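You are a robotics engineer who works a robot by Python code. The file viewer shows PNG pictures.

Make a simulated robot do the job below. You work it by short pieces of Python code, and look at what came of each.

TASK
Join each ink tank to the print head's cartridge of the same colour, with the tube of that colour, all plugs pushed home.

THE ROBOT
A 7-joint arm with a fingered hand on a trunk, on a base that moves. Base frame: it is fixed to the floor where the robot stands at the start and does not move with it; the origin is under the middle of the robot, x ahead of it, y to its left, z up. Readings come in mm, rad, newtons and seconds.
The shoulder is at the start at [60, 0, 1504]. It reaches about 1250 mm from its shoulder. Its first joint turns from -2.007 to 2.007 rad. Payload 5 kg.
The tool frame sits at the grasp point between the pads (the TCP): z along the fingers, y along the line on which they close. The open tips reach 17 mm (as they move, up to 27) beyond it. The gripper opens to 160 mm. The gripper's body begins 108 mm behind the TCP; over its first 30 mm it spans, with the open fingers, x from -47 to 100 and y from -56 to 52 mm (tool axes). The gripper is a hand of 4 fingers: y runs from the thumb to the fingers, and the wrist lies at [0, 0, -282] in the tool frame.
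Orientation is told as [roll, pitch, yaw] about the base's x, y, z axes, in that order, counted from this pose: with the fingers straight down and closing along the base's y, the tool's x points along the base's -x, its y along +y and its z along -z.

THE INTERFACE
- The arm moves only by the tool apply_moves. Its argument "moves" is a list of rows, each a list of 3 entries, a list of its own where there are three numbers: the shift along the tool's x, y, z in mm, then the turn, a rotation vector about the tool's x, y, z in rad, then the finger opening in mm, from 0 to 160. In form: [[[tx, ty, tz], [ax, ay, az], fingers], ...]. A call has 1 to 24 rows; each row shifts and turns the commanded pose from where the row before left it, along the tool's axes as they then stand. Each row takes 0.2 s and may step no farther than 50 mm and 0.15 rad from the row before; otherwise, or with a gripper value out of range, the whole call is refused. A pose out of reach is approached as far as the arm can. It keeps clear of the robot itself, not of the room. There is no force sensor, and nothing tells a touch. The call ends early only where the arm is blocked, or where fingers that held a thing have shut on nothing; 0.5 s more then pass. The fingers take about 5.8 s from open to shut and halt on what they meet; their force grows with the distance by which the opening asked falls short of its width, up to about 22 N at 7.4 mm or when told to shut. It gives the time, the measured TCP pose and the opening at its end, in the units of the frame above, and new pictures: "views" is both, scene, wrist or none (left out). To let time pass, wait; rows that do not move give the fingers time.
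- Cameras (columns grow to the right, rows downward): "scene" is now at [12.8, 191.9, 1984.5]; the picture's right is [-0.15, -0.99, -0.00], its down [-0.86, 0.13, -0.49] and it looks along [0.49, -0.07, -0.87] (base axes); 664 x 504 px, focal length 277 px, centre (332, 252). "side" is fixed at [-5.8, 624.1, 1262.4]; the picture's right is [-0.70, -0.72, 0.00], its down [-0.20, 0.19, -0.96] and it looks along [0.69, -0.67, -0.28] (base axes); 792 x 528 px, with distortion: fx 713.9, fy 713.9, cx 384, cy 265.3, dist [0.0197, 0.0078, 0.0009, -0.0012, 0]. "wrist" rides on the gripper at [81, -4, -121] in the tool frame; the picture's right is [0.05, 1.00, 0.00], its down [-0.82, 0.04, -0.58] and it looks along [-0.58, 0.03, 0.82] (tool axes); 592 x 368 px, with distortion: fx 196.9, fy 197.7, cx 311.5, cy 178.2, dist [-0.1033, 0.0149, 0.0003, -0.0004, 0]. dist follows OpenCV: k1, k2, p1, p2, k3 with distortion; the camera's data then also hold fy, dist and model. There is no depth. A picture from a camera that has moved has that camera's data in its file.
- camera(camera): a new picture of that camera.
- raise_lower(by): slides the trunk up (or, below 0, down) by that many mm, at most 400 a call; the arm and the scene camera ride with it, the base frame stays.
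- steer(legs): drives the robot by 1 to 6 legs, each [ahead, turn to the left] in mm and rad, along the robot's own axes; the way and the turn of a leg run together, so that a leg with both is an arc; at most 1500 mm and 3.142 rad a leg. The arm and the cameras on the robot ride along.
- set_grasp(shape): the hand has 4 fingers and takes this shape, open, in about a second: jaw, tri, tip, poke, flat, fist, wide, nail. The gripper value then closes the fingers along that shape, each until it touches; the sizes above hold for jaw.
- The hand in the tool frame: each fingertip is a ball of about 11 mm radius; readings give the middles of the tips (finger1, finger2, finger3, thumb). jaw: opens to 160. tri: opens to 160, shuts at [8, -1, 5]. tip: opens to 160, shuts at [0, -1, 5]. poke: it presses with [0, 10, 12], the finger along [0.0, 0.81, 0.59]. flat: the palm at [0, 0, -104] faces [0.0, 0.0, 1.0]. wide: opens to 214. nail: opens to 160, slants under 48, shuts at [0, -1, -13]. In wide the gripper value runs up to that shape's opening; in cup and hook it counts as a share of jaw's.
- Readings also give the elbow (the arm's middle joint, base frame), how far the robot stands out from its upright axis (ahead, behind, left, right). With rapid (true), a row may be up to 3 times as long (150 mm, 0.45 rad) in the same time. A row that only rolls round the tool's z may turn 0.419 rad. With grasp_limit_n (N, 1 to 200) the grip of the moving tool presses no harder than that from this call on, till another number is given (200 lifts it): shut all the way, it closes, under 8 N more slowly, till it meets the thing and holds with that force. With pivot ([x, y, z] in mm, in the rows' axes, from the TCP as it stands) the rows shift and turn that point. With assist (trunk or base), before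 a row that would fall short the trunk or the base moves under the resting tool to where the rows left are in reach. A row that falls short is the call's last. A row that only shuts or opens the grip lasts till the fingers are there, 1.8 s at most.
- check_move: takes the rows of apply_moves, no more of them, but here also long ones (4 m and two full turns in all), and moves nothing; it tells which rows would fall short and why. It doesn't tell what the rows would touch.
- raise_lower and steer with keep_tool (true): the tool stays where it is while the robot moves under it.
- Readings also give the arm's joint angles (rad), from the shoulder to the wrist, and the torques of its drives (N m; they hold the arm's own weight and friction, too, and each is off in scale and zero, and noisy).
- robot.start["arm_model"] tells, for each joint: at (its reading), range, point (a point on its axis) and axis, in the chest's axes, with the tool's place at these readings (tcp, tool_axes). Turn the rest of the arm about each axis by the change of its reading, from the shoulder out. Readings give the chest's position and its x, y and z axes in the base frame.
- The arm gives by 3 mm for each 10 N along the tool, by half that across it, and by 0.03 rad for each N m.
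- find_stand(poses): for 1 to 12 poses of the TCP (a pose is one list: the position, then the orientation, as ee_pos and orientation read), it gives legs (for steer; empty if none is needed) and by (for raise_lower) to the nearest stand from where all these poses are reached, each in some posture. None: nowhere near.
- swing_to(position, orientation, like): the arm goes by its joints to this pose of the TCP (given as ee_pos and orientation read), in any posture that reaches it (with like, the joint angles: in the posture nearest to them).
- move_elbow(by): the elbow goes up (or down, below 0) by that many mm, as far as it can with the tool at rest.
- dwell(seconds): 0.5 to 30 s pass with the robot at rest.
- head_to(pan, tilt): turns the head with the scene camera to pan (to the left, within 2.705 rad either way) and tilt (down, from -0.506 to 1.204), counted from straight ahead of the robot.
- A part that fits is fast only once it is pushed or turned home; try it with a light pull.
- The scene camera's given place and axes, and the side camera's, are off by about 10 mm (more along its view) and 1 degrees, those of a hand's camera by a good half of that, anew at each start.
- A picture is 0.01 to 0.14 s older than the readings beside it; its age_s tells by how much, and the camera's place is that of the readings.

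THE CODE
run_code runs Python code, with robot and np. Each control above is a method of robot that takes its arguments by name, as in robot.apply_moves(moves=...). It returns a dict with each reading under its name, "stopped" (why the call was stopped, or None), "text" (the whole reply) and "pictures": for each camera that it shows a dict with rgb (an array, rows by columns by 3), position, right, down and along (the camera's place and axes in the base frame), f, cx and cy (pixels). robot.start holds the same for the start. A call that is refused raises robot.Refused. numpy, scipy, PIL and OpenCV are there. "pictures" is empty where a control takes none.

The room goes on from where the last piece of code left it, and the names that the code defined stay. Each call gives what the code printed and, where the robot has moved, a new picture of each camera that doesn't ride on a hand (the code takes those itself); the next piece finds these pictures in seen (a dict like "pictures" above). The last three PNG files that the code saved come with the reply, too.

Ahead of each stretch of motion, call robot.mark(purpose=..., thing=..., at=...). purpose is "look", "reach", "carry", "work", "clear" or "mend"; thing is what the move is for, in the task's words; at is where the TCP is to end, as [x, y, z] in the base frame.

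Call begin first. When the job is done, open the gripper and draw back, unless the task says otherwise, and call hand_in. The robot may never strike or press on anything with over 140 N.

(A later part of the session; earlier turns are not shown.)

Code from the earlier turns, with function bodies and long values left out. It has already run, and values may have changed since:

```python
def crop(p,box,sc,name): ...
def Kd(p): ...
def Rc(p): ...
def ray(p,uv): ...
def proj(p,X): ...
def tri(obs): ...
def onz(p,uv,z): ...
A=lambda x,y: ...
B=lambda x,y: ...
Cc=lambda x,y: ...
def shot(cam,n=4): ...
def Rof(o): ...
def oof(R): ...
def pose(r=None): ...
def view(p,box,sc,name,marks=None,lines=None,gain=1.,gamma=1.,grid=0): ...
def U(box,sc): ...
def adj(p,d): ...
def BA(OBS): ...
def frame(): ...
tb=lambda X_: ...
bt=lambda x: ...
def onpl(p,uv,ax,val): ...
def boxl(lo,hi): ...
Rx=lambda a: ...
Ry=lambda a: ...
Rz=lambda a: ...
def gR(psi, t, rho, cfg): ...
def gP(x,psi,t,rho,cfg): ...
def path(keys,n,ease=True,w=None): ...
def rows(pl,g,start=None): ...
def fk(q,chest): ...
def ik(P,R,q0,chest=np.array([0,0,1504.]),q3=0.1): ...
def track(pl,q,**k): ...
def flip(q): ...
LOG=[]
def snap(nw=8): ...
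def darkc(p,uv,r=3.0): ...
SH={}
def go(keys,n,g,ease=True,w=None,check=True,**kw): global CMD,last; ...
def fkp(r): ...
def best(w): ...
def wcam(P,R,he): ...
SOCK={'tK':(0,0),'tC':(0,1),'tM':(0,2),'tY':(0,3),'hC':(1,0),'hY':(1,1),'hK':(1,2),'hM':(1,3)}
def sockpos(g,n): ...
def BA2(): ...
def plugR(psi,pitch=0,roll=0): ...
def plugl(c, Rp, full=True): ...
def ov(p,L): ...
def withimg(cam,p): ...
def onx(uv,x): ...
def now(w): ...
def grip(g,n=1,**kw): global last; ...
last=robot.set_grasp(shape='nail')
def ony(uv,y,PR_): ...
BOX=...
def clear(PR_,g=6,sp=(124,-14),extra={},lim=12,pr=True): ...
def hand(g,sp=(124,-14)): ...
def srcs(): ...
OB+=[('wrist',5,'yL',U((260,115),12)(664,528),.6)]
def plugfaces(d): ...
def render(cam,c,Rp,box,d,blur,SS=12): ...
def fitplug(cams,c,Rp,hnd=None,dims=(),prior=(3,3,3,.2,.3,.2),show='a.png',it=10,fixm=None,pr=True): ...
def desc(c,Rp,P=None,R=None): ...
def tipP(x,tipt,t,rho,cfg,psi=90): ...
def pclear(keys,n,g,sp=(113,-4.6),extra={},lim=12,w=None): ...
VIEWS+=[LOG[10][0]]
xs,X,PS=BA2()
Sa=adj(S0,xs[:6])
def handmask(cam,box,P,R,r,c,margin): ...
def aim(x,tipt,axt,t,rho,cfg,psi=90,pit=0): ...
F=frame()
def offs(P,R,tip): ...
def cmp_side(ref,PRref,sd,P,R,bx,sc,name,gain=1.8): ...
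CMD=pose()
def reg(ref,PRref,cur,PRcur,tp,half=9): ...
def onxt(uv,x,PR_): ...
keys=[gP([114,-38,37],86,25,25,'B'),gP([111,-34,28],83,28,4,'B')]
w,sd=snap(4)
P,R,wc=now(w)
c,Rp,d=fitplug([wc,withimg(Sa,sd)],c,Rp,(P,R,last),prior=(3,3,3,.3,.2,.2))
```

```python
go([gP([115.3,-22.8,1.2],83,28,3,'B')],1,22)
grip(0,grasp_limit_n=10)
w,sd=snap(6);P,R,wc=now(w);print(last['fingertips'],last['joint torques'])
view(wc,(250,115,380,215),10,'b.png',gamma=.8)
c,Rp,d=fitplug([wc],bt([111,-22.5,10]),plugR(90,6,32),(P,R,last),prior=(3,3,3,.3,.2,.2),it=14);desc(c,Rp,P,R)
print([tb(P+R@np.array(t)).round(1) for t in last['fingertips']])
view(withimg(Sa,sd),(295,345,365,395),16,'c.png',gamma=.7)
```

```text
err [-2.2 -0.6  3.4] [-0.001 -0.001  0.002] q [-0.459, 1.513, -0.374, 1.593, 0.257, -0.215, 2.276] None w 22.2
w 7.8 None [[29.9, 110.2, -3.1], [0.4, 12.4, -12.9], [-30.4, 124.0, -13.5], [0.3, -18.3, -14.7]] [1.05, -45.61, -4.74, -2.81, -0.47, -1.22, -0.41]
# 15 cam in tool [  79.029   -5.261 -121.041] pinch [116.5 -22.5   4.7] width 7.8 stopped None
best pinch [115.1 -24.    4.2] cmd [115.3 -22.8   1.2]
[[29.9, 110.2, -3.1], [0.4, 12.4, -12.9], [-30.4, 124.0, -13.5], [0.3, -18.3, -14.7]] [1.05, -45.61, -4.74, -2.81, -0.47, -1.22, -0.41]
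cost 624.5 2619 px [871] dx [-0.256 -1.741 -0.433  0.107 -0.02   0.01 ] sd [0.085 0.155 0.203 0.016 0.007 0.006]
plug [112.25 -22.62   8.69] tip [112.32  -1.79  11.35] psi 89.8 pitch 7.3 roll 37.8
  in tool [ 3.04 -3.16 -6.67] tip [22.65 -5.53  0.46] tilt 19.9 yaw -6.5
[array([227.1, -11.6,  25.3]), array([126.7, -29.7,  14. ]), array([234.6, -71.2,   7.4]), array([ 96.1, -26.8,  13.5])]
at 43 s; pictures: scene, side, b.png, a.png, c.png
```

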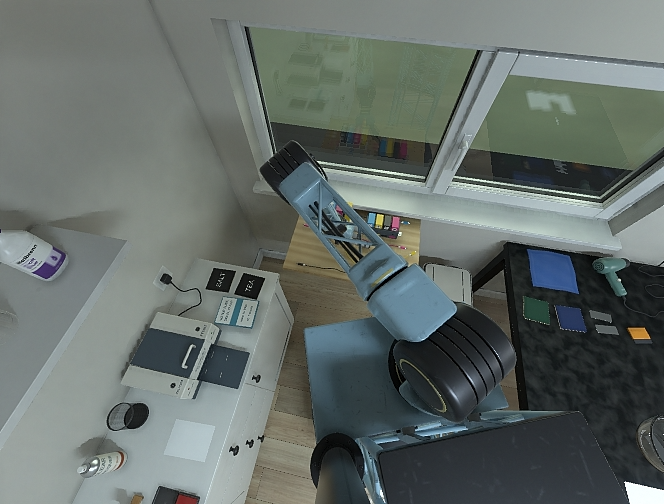

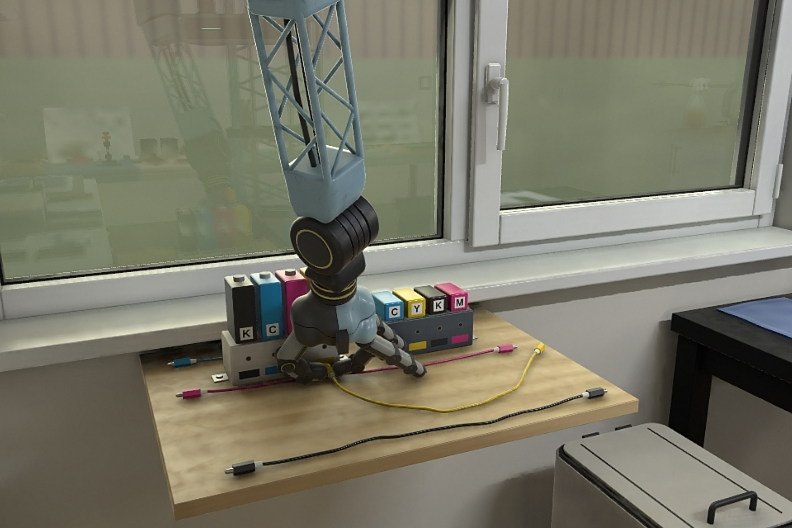

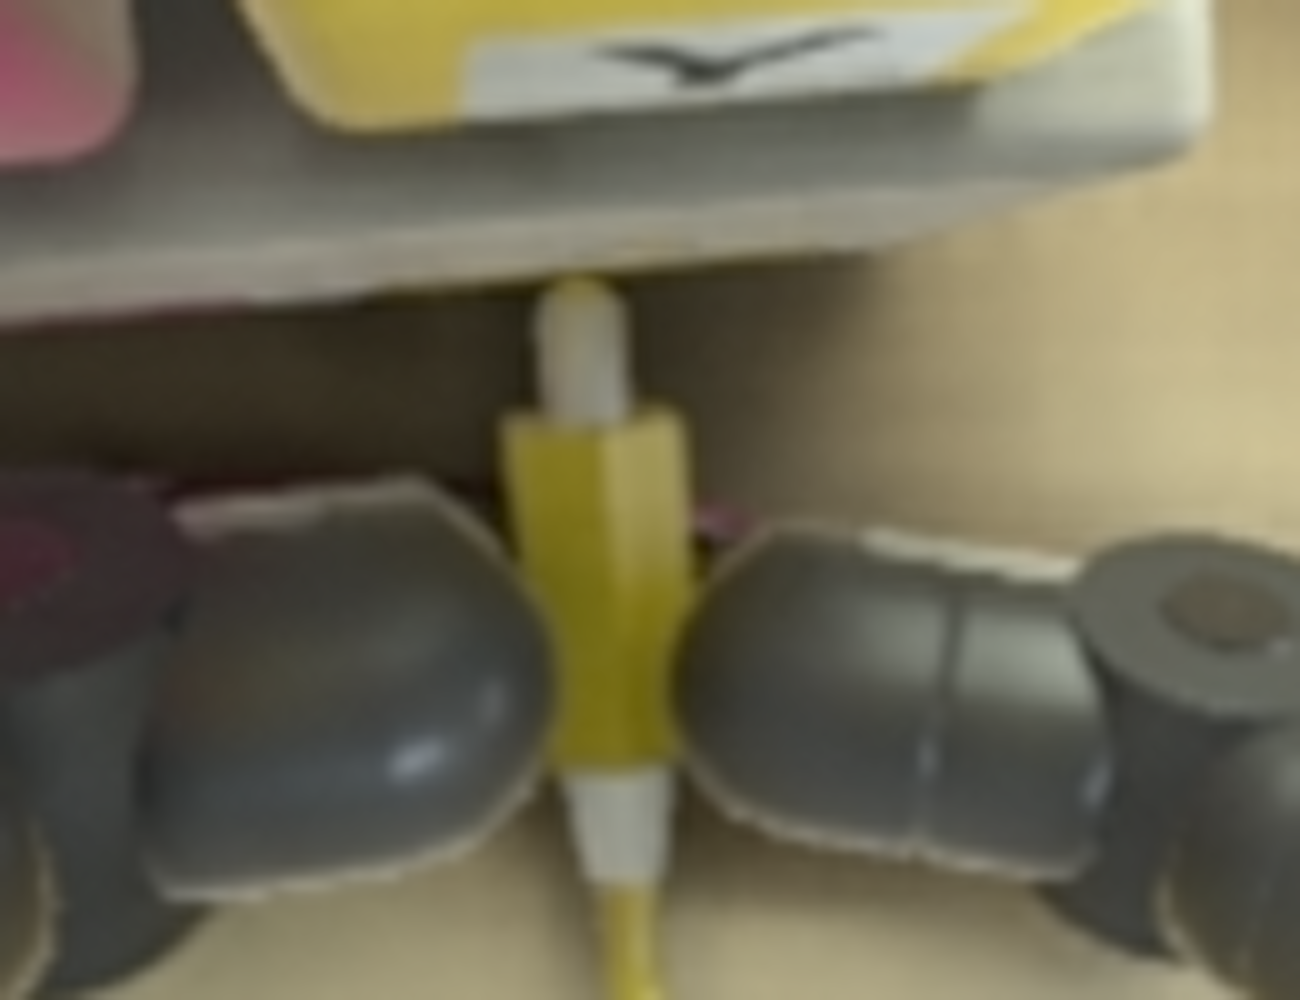

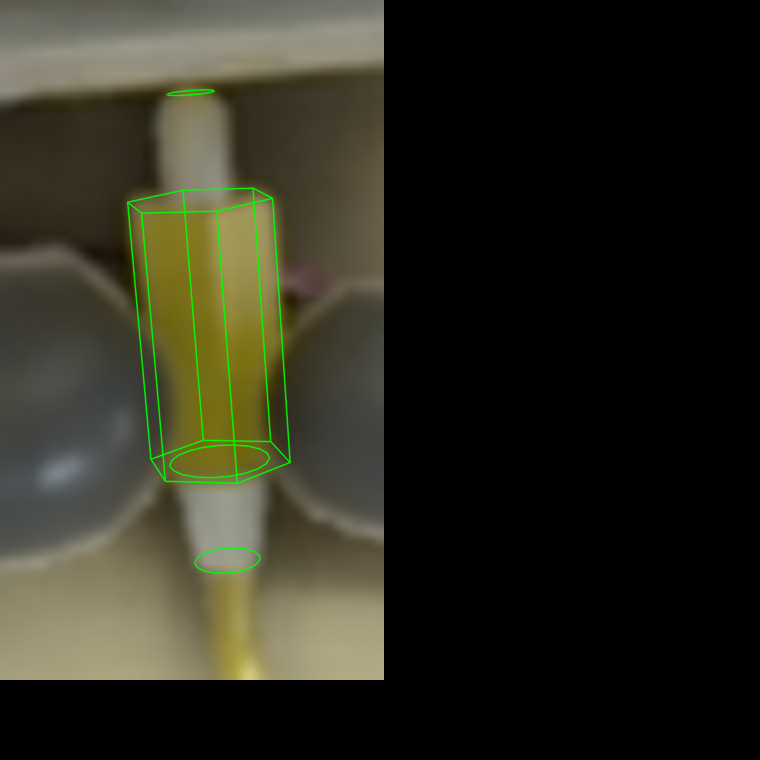

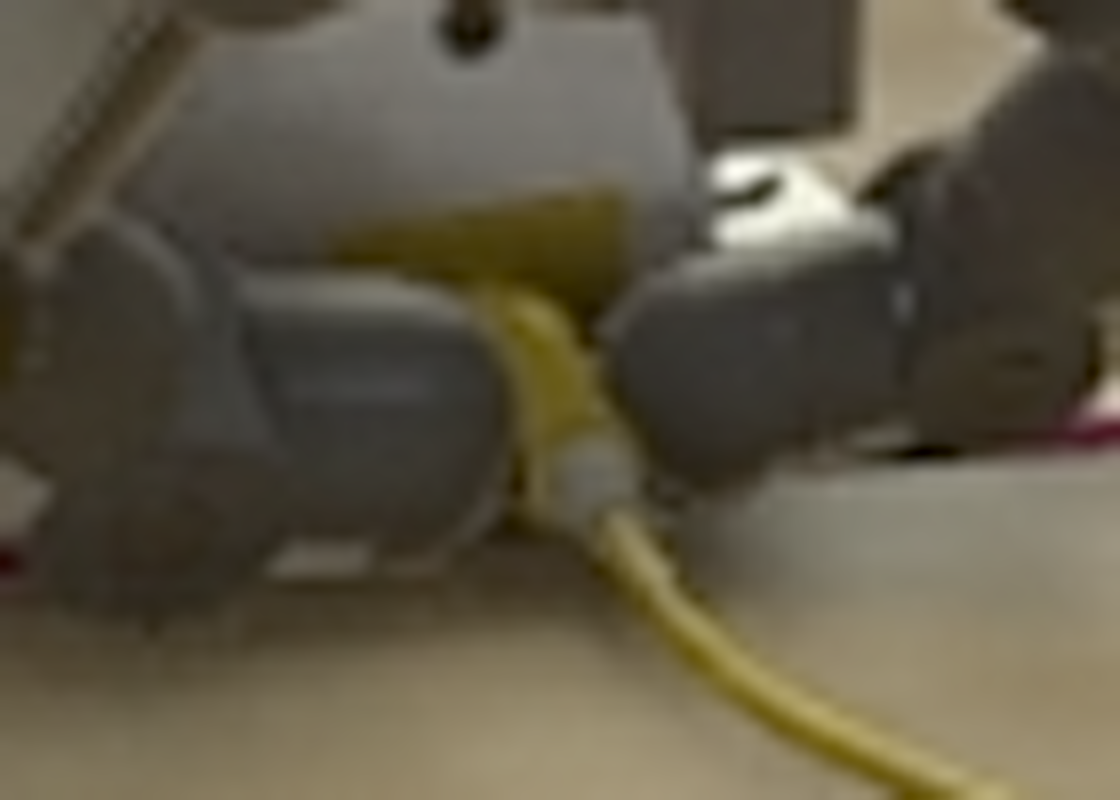

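```python
CT,RT=R.T@(c-P),R.T@Rp@Ry(1.5)
VIEWS+=[LOG[13][0]];vi=len(VIEWS)-1
view(LOG[13][0],(130,105,370,155),6.5,'a.png')
def aimR(ax,rho,cfg,psi=90,pit=0):
    a=ax/np.linalg.norm(ax);l=np.array([0,1. if cfg=='A' else -1.,0]);l-=a*(a@l);l/=np.linalg.norm(l)
    return F@Rz(psi)@Ry(-pit)@Rx(rho if cfg=='A' else -rho)@np.array([a,l,np.cross(a,l)])
def aimP(x,rho,cfg,psi=90,pit=0):
    R=aimR(RT[:,0],rho,cfg,psi,pit);return bt(x)-R@(CT+21*RT[:,0]),R
for sp in((110,-3),(97,4)):
  for rho in(24,27,30,33):
    print(sp,rho,end=' ');clear(aimP([113.7,9,40],rho,'B'),8,sp,lim=7)
```

```text
(110, -3) 24 {'th-tankbase': 2.5, 'f1-carts': -6.5}
(110, -3) 27 {'th-tankbase': 2.5, 'f1-carts': -4.9}
(110, -3) 30 {'th-tankbase': 2.5, 'cam-caps': 4.4, 'f1-carts': -0.6}
(110, -3) 33 {'th-tankbase': 2.5, 'cam-tanks': 3.8, 'cam-caps': 1.8, 'f1-carts': 4.7}
(97, 4) 24 {'th-tankbase': 2.5, 'f1-carts': -7.0}
(97, 4) 27 {'th-tankbase': 2.5, 'f1-carts': -4.7}
(97, 4) 30 {'th-tankbase': 2.5, 'cam-caps': 4.4, 'f1-carts': -2.1}
(97, 4) 33 {'th-tankbase': 2.5, 'f1-tanks': 6.6, 'cam-tanks': 3.8, 'cam-caps': 1.8, 'f1-carts': 0.9}
at 43 s; pictures: a.png
```

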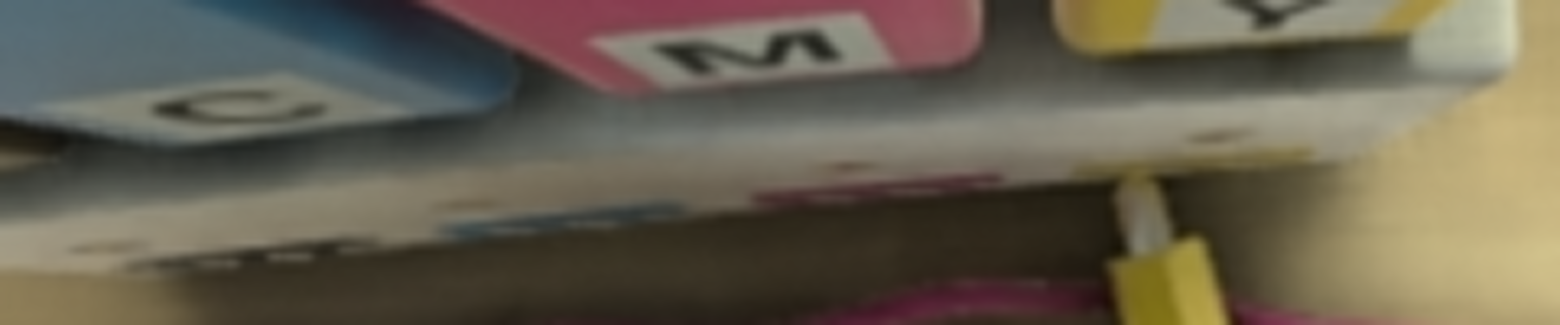

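```python
f=U((130,105),6.5)
for k,q in [('tK',(107,247)),('tC',(470,205)),('tM',(845,166)),('tY',(1220,136))]: OB.append(('wrist',vi,k,f(*q),.4))
robot.mark(purpose='carry',thing='yellow tube, left plug',at=bt([113.7,-38,40]).tolist())
OFF=np.array([1.5,.8,-.8])
keys=[aimP(np.array([113,-12,30])+OFF,7,'B',90,5),aimP(np.array([113.7,-15,40])+OFF,31.5,'B')]
pclear(keys,7,8,(110,-3),lim=6)
go(keys,7,0)
w,sd=snap(6);P,R,wc=now(w);print(last['fingertips'],last['joint torques'])
view(wc,(200,100,400,215),7,'b.png',gamma=.8,marks=proj(wc,[X[k] for k in SOCK]))
c,Rp,d=fitplug([wc],P+R@CT,R@RT,(P,R,last),it=10,show=None);desc(c,Rp,P,R)
c,Rp,d=fitplug([wc,withimg(Sa,sd)],c,Rp,(P,R,last),it=10);desc(c,Rp,P,R)
view(withimg(Sa,sd),(305,328,355,375),20,'c.png',gamma=.7,marks=[SH['tY'],proj(Sa,bt([113.7,-13,40]))[0]])
```

```text
{'f3-table': (-1.1, 0)}
err [-1.1  0.1  1.8] [ 0.002  0.001 -0.   ] q [-0.789, 1.684, -0.719, 1.393, 0.29, 0.449, 2.416] None w 5.2
# 16 cam in tool [  79.808   -4.628 -120.714] pinch [118.6 -37.   38.4] width 5.2 stopped None
best pinch [118.2 -37.6  37.8] cmd [119.6 -37.1  36.6]
[[30.0, 106.1, 0.0], [-0.2, 11.9, -10.6], [-30.0, 100.8, 2.3], [0.4, -18.1, -14.3]] [3.65, -46.01, -11.08, -1.37, -1.13, 0.14, -0.25]
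cost 653.8 2283 px [759] dx [ 1.032 -2.179 -1.358 -0.07  -0.088 -0.006] sd [0.087 0.237 0.258 0.012 0.007 0.006]
plug [115.63 -34.76  38.67] tip [116.03 -13.85  40.5 ] psi 88.9 pitch 5.0 roll 7.1
  in tool [ 3.19 -2.62 -3.96] tip [23.17 -4.07  2.33] tilt 17.4 yaw -4.0
cost 944.5 2640 px [765, 113] dx [ 0.141  0.442  0.562  0.017  0.004 -0.   ] sd [0.049 0.079 0.089 0.012 0.005 0.004]
plug [115.26 -34.67  39.3 ] tip [115.66 -13.75  41.05] psi 88.9 pitch 4.8 roll 8.1
  in tool [ 3.54 -2.61 -4.6 ] tip [23.5  -4.12  1.75] tilt 17.6 yaw -4.1
at 45 s; pictures: scene, side, b.png, a.png, c.png
```

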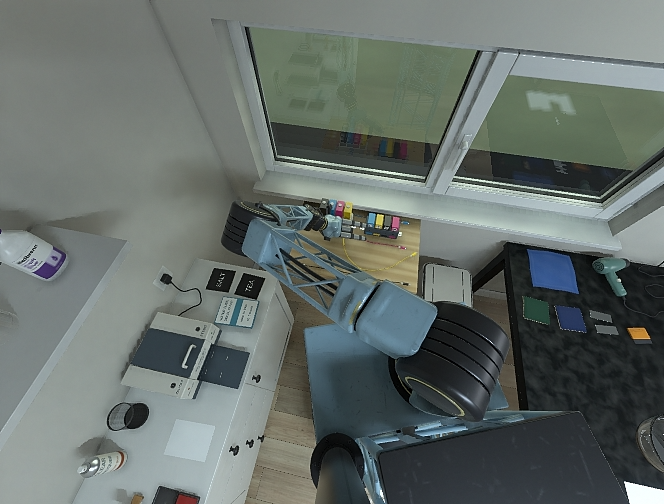

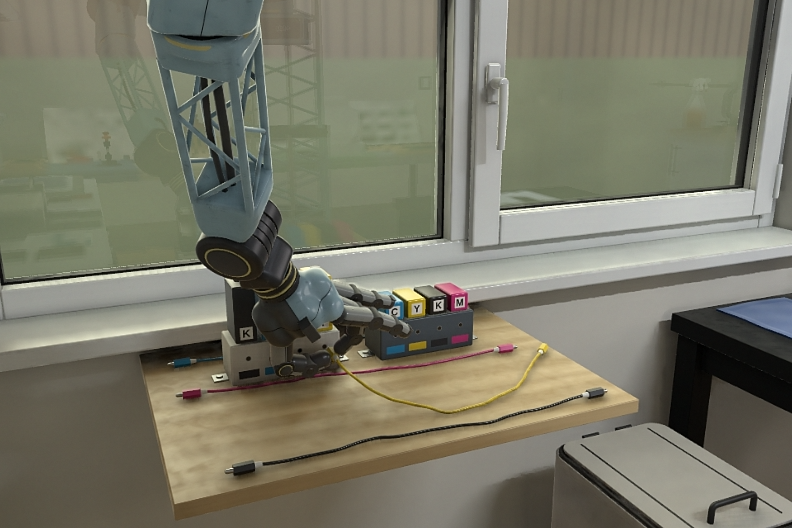

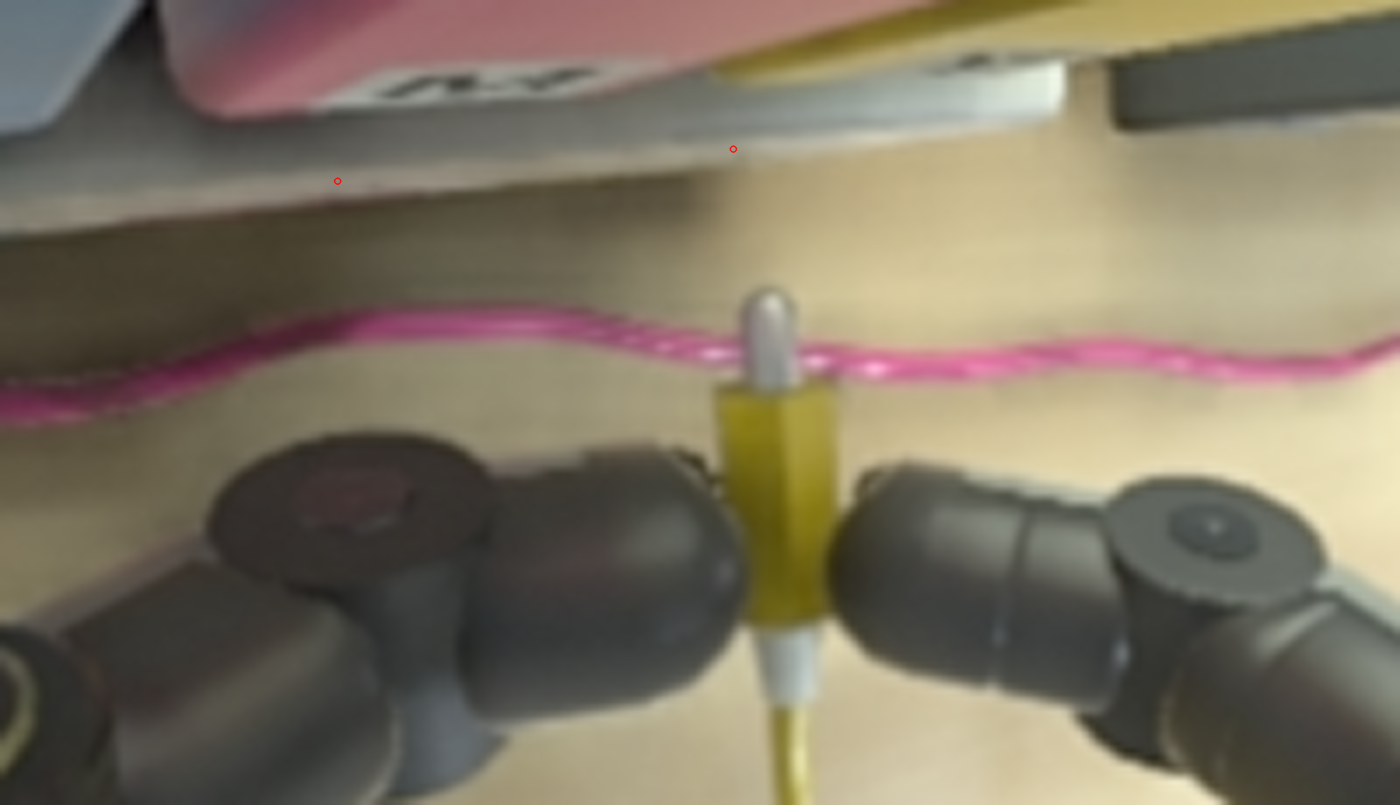

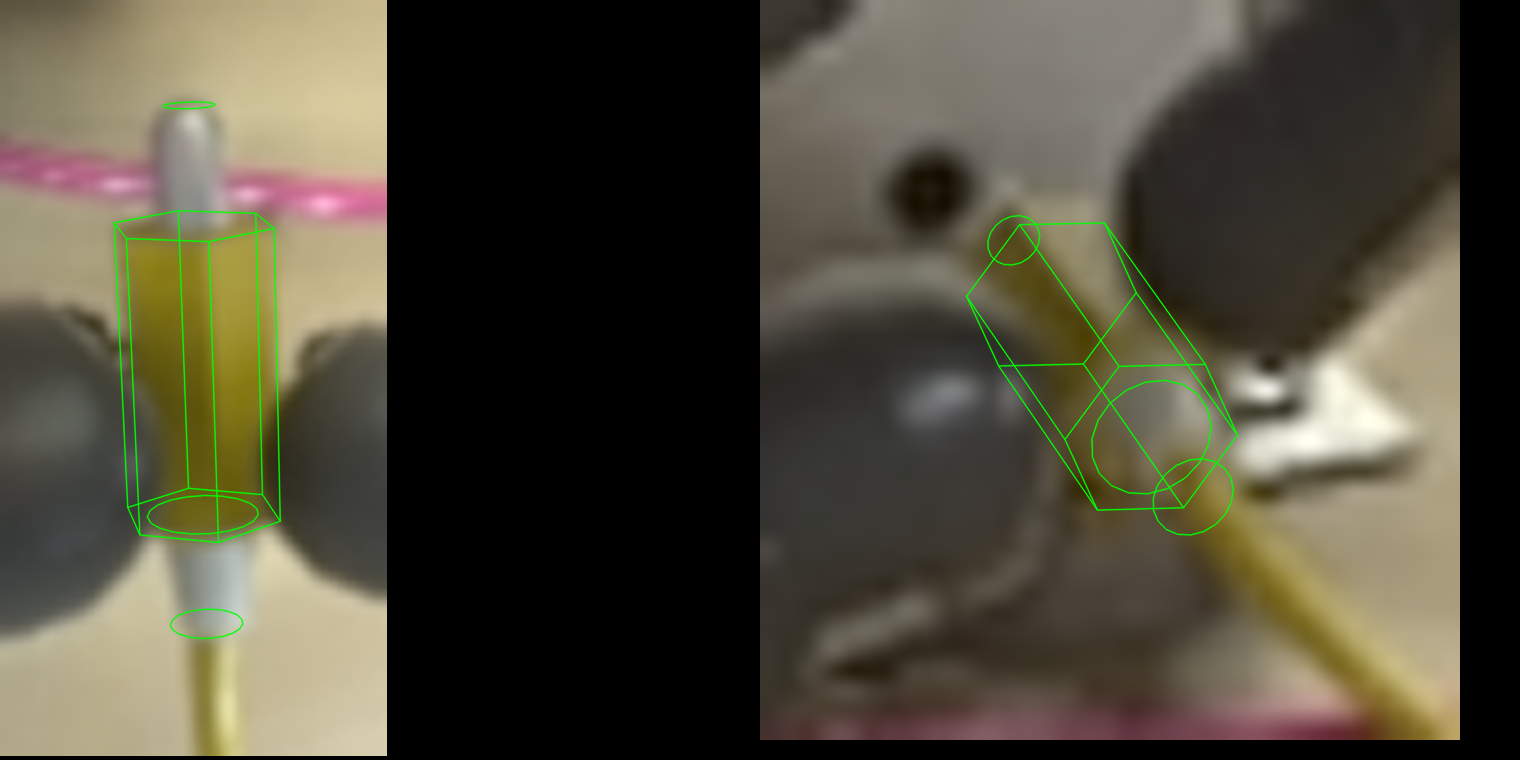

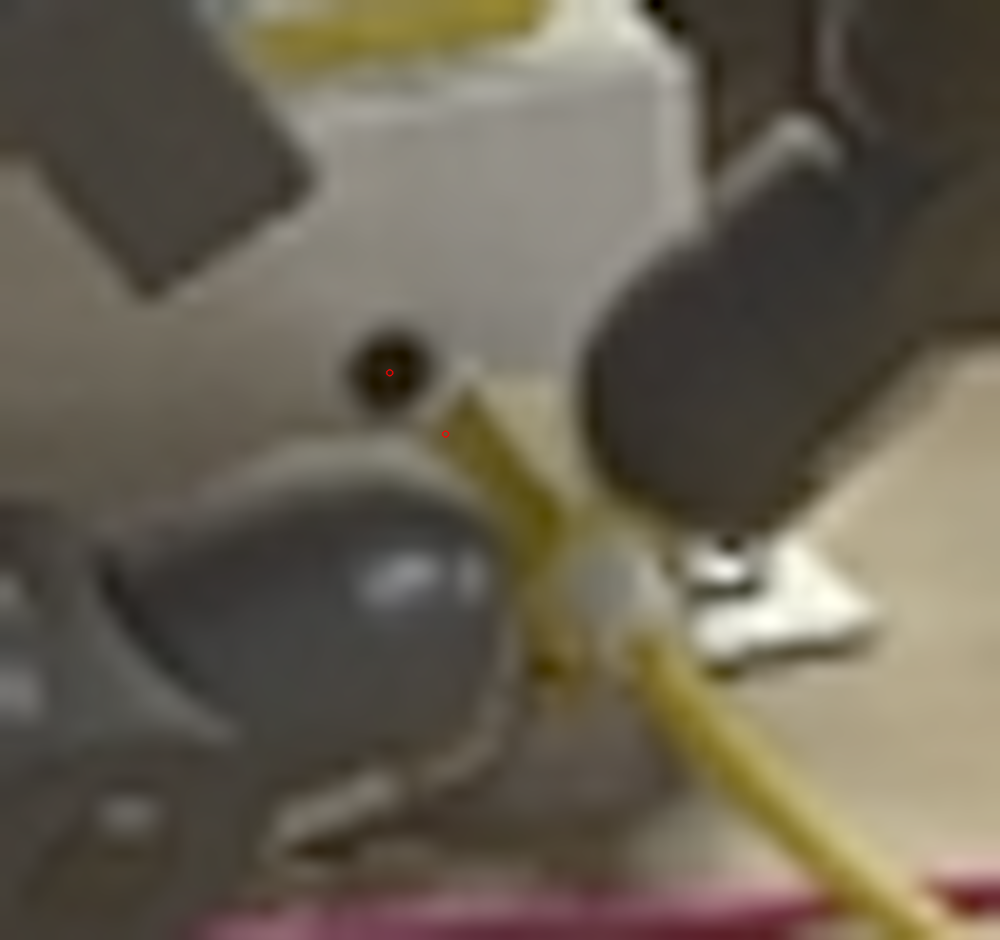

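```python
def sh(d,base=None):
    b=base or CMD;return b[0]+F@np.array(d,float),b[1]
robot.mark(purpose='work',thing='yellow plug into tank Y',at=bt([113.7,-15,40]).tolist())
go([sh([-1.8,7,-2]),sh([-1.9,11.5,-2]),sh([-1.9,22.5,-1.7])],7,0,ease=False,w=[1,1,5])
w,sd=snap(3);P,R,wc=now(w);print(last['fingertips'],last['joint torques'])
view(wc,(0,0,592,368),2,'b.png',gamma=.8)
view(withimg(Sa,sd),(305,328,355,385),18,'c.png',gamma=.6,marks=[SH['tY'],proj(Sa,bt([113.7,-33.2,40]))[0]])
view(withimg(Sa,sd),(305,328,355,385),18,'a.png',gamma=.6,lines=ov(Sa,plugl(bt([113.7,-11.8,40]),plugR(90,0,8))))
```

```text
err [-1.5 -1.1  0.2] [ 0.001  0.002 -0.003] q [-0.757, 1.7, -0.733, 1.332, 0.284, 0.478, 2.407] None w 4.4
# 17 cam in tool [  80.594   -4.701 -121.254] pinch [116.2 -15.7  35.1] width 4.4 stopped None
best pinch [115.6 -16.2  35.2] cmd [117.7 -14.6  34.9]
[[29.2, 104.4, -0.2], [-0.4, 10.9, -12.0], [-30.6, 94.9, 4.0], [0.4, -18.1, -14.3]] [5.67, -47.12, -11.78, -1.17, -1.64, -0.15, -0.34]
at 47 s; pictures: scene, side, b.png, c.png, a.png
```

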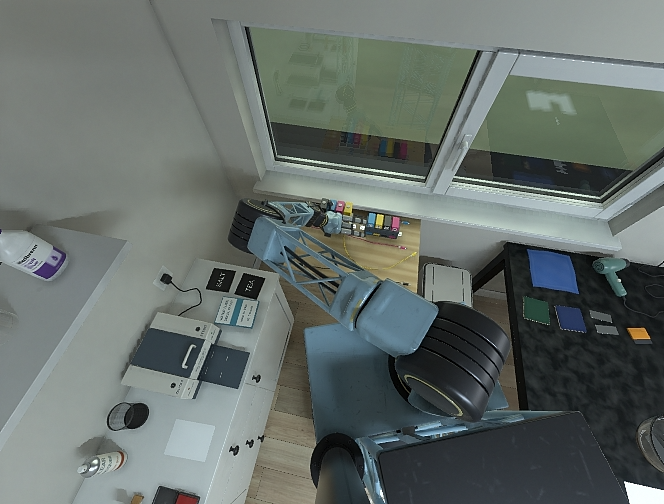

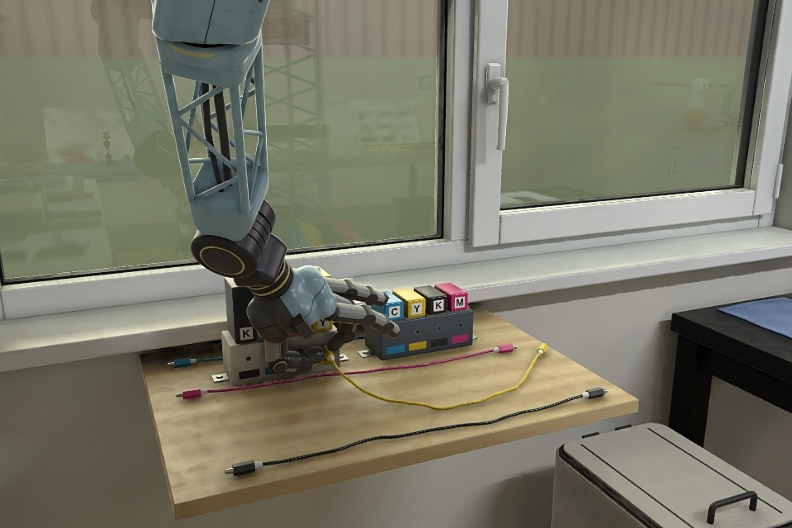

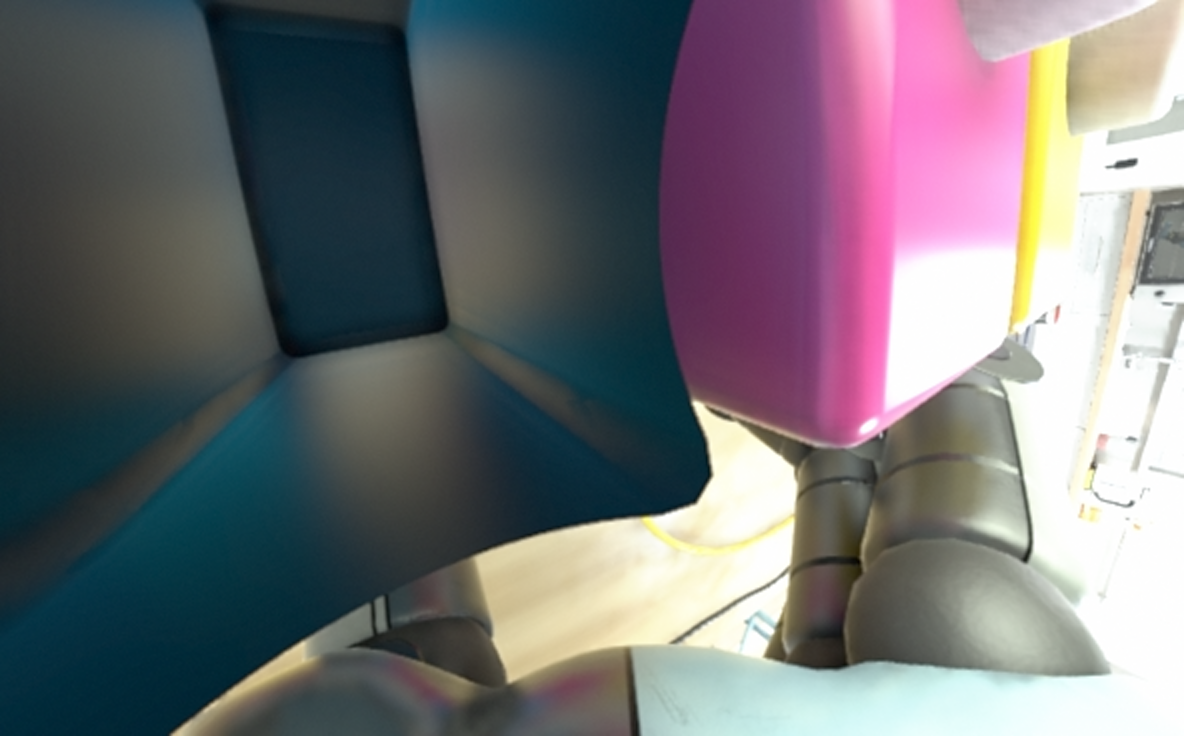

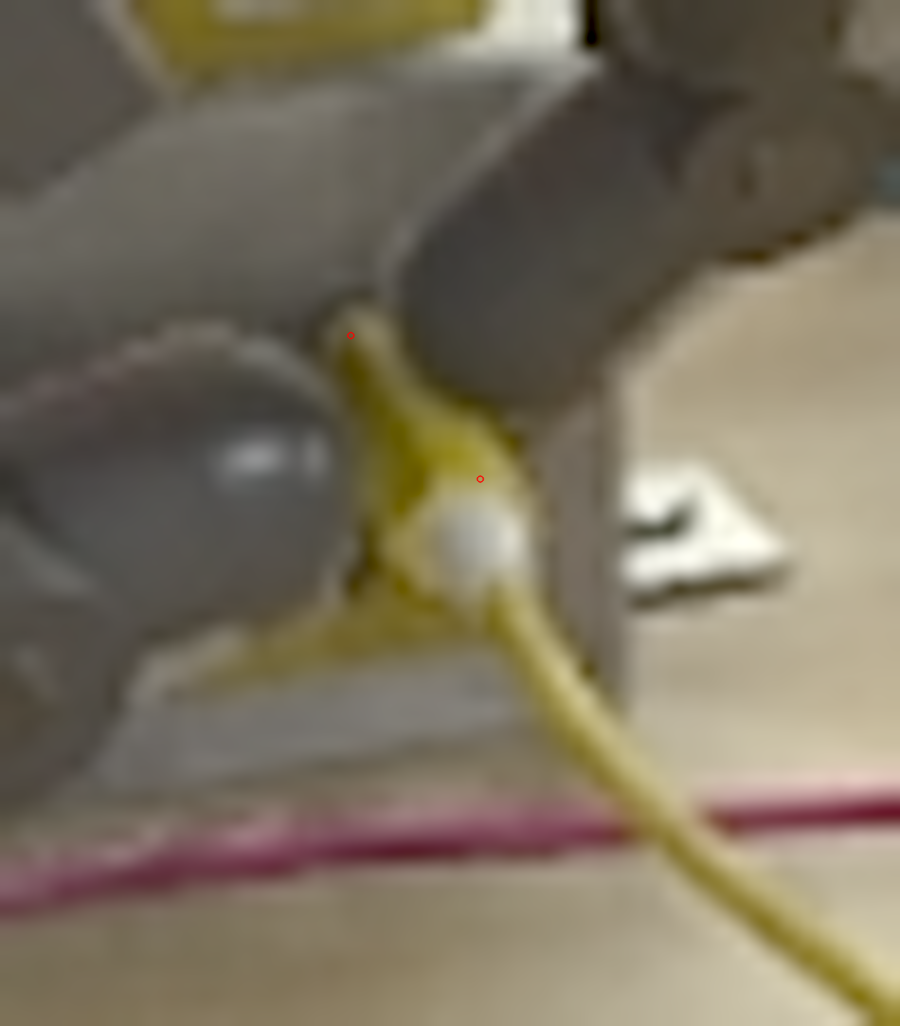

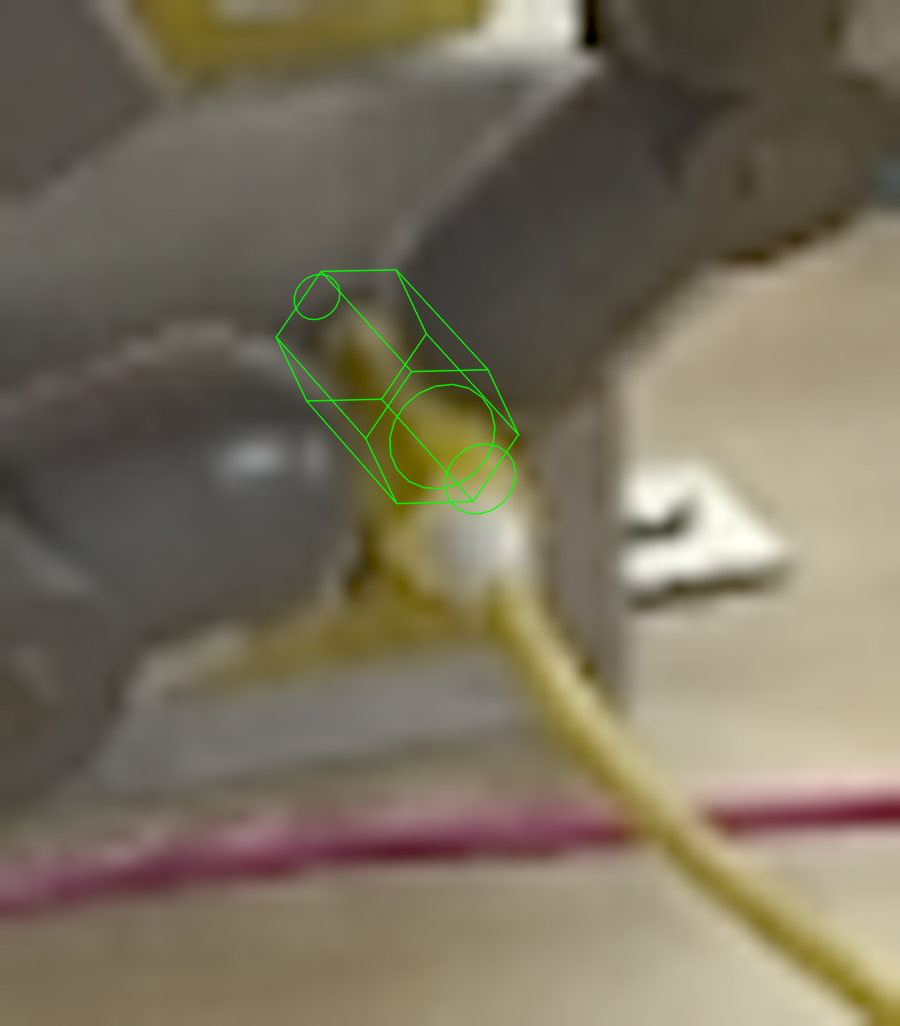

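```python
robot.mark(purpose='mend',thing='yellow plug into tank Y',at=bt([116,-40,37]).tolist())
go([sh([0,-27,1])],3,0,grasp_limit_n=7)
w,sd=snap(8);P,R,wc=now(w);print(last['fingertips'],last['joint torques'])
view(wc,(200,100,400,215),7,'b.png',gamma=.8,marks=proj(wc,[X[k] for k in SOCK]))
P16,R16=best(LOG[16][0]);CT,RT=R16.T@(c-P16),R16.T@Rp
c,Rp,d=fitplug([wc],P+R@(CT-7*RT[:,0]),R@RT,(P,R,last),it=14,show='a.png');desc(c,Rp,P,R)
view(withimg(Sa,sd),(305,328,355,385),18,'c.png',gamma=.7,lines=ov(Sa,plugl(c,Rp)))
```

```text
err [0.4 0.3 0.9] [-0.002  0.003 -0.   ] q [-0.799, 1.688, -0.721, 1.4, 0.298, 0.445, 2.417] None w 4.7
# 18 cam in tool [  80.232   -4.289 -121.875] pinch [118.1 -41.2  36.8] width 4.7 stopped None
best pinch [117.6 -41.7  36.5] cmd [117.7 -41.6  35.9]
[[29.7, 104.1, 0.5], [-0.4, 10.8, -11.0], [-29.8, 103.3, -0.1], [0.3, -17.2, -13.4]] [3.4, -46.53, -10.95, -0.05, -1.35, 0.24, -0.67]
cost 1332.3 2100 px [698] dx [ 3.697  4.048  5.343 -0.024 -0.08  -0.003] sd [0.072 0.138 0.152 0.013 0.006 0.005]
plug [111.37 -42.46  43.55] tip [112.01 -21.76  46.98] psi 88.2 pitch 9.4 roll 6.7
  in tool [  2.45  -2.05 -11.98] tip [22.81 -2.44 -6.83] tilt 14.2 yaw -1.1
at 48 s; pictures: scene, side, b.png, a.png, c.png
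```

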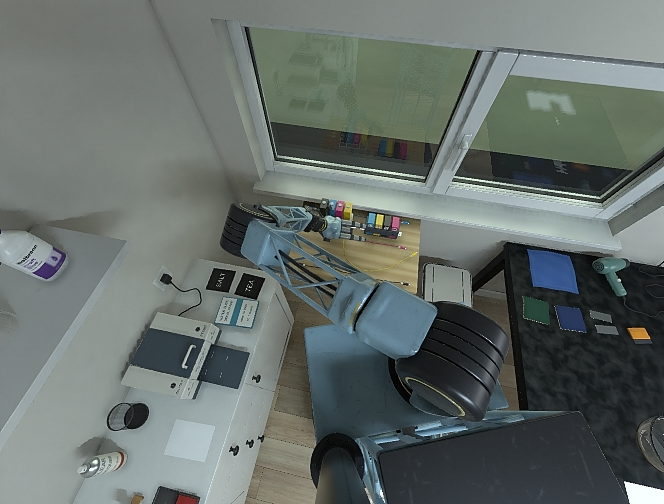

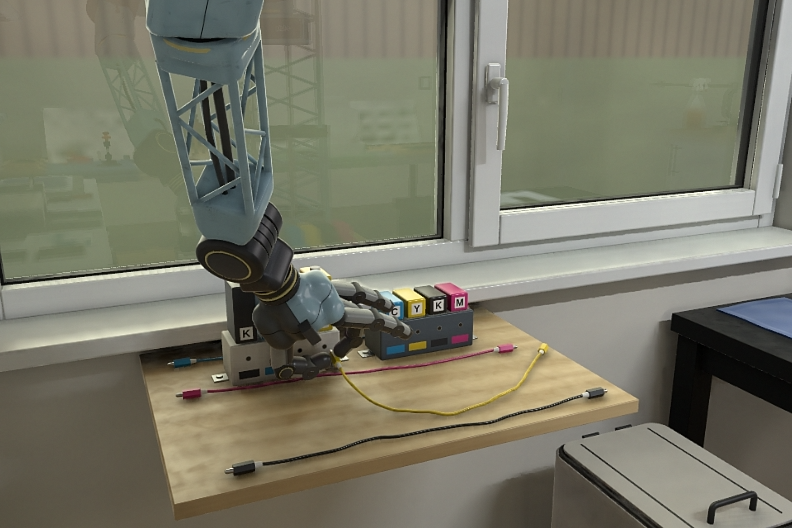

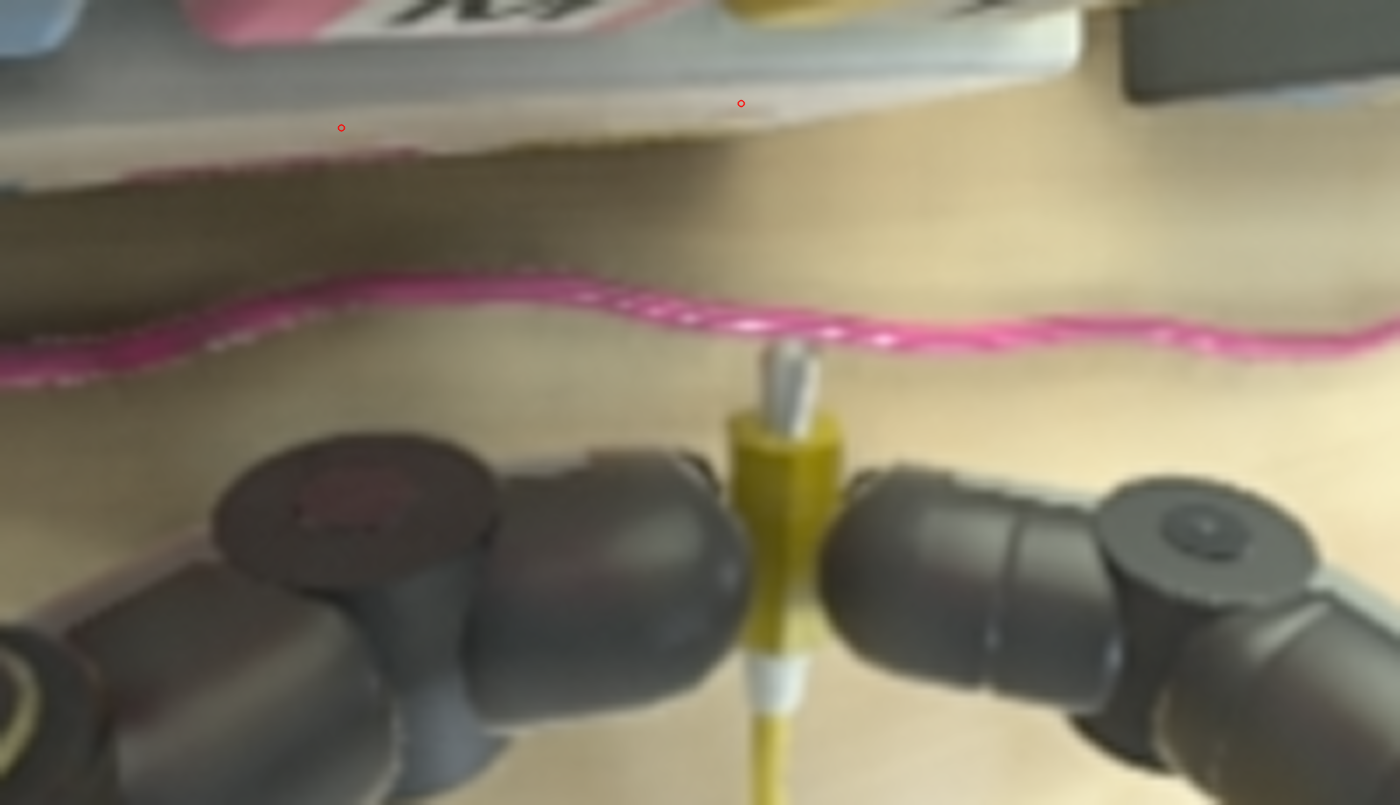

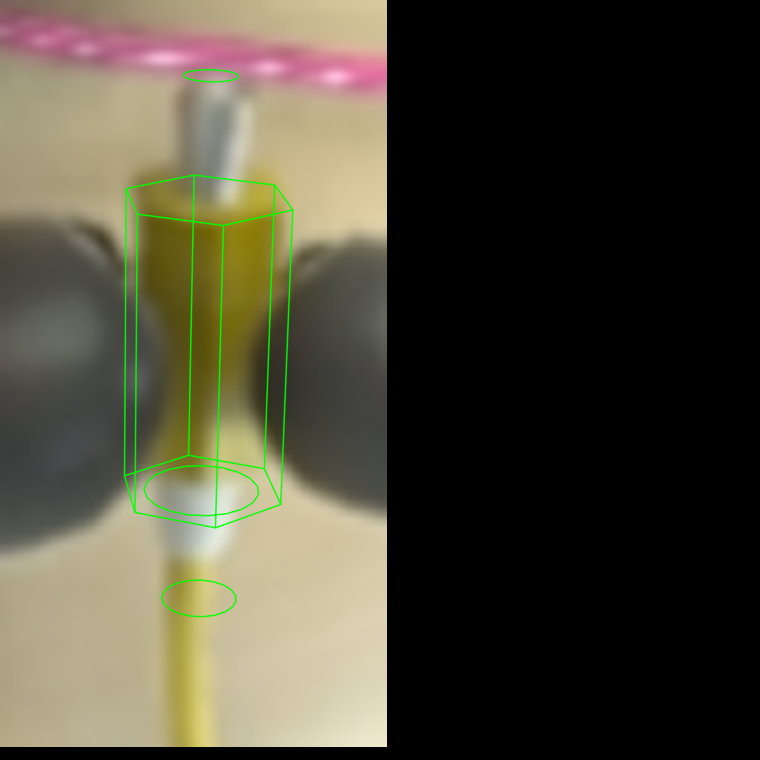

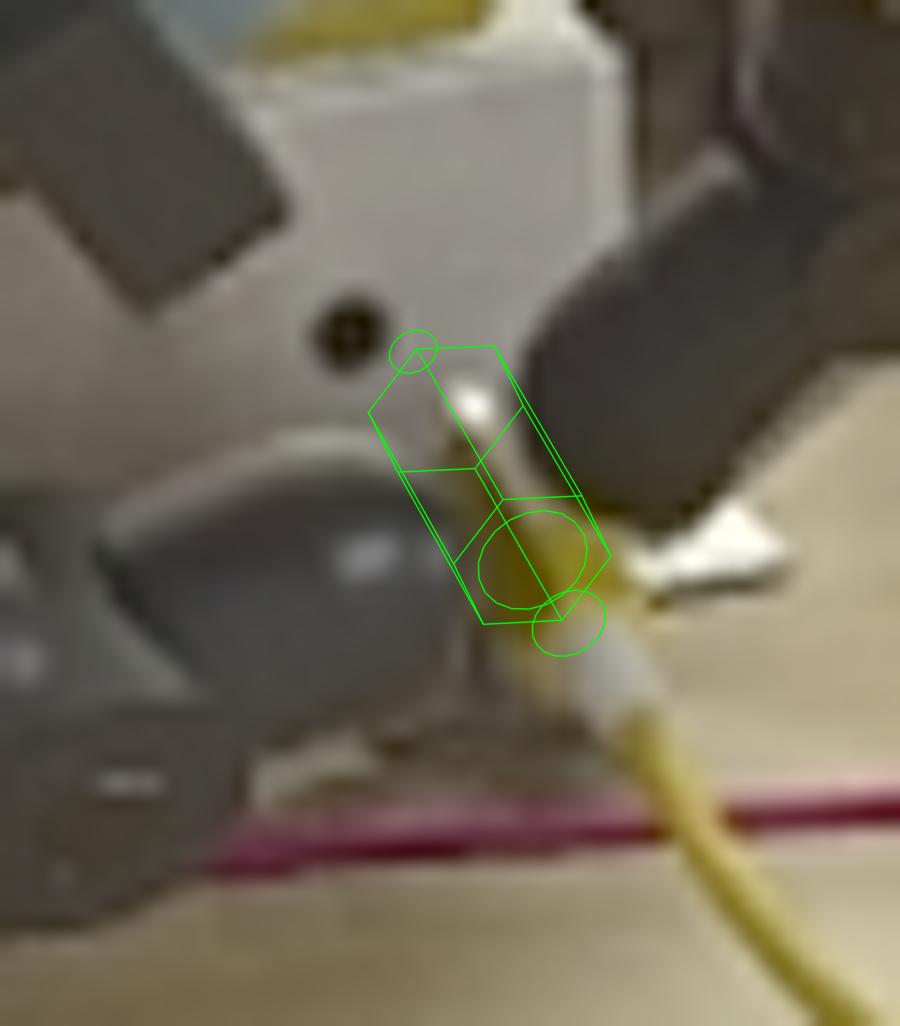

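```python
fw=U((200,100),7);fs=U((305,328),18)
def from2(tip,ce,roll):
    a=(tip-ce);print('len',np.linalg.norm(a));a=a/np.linalg.norm(a)@F
    return (tip+ce)/2,plugR(np.degrees(np.arctan2(a[1],a[0])),np.degrees(np.arcsin(a[2])),roll)
c,Rp=from2(tri([(wc,fw(792,345)),(Sa,fs(462,410))])[0],tri([(wc,fw(773,703)),(Sa,fs(632,722))])[0],0);desc(c,Rp,P,R)
c,Rp,d=fitplug([wc,withimg(Sa,sd)],c,Rp,(P,R,last),it=14,show='a.png');desc(c,Rp,P,R)
P17,R17=best(LOG[17][0]);CT,RT=R.T@(c-P),R.T@Rp
desc(P17+R17@CT,R17@RT)
view(withimg(Sa,LOG[17][1]),(305,328,355,385),18,'c.png',gamma=.6,lines=ov(Sa,plugl(P17+R17@CT,R17@RT)))
```

```text
len 41.50345725011408
plug [115.87 -42.96  36.18] tip [115.69 -22.75  41.87] psi 90.5 pitch 15.7 roll 0.0
  in tool [-1.14 -2.01 -4.12] tip [19.67 -1.86 -1.32] tilt 7.7 yaw 0.4
cost 1018.9 2352 px [613, 169] dx [ 0.388  0.051 -0.549  0.121 -0.047  0.023] sd [0.042 0.048 0.057 0.01  0.003 0.003]
plug [115.81 -42.44  35.76] tip [115.2  -22.53  42.42] psi 91.7 pitch 18.5 roll 6.2
  in tool [-0.81 -2.35 -3.64] tip [20.11 -2.01 -1.91] tilt 4.7 yaw 0.9
plug [113.75 -16.92  34.48] tip [113.11   3.    41.09] psi 91.8 pitch 18.3 roll 6.2
at 48 s; pictures: a.png, c.png
```

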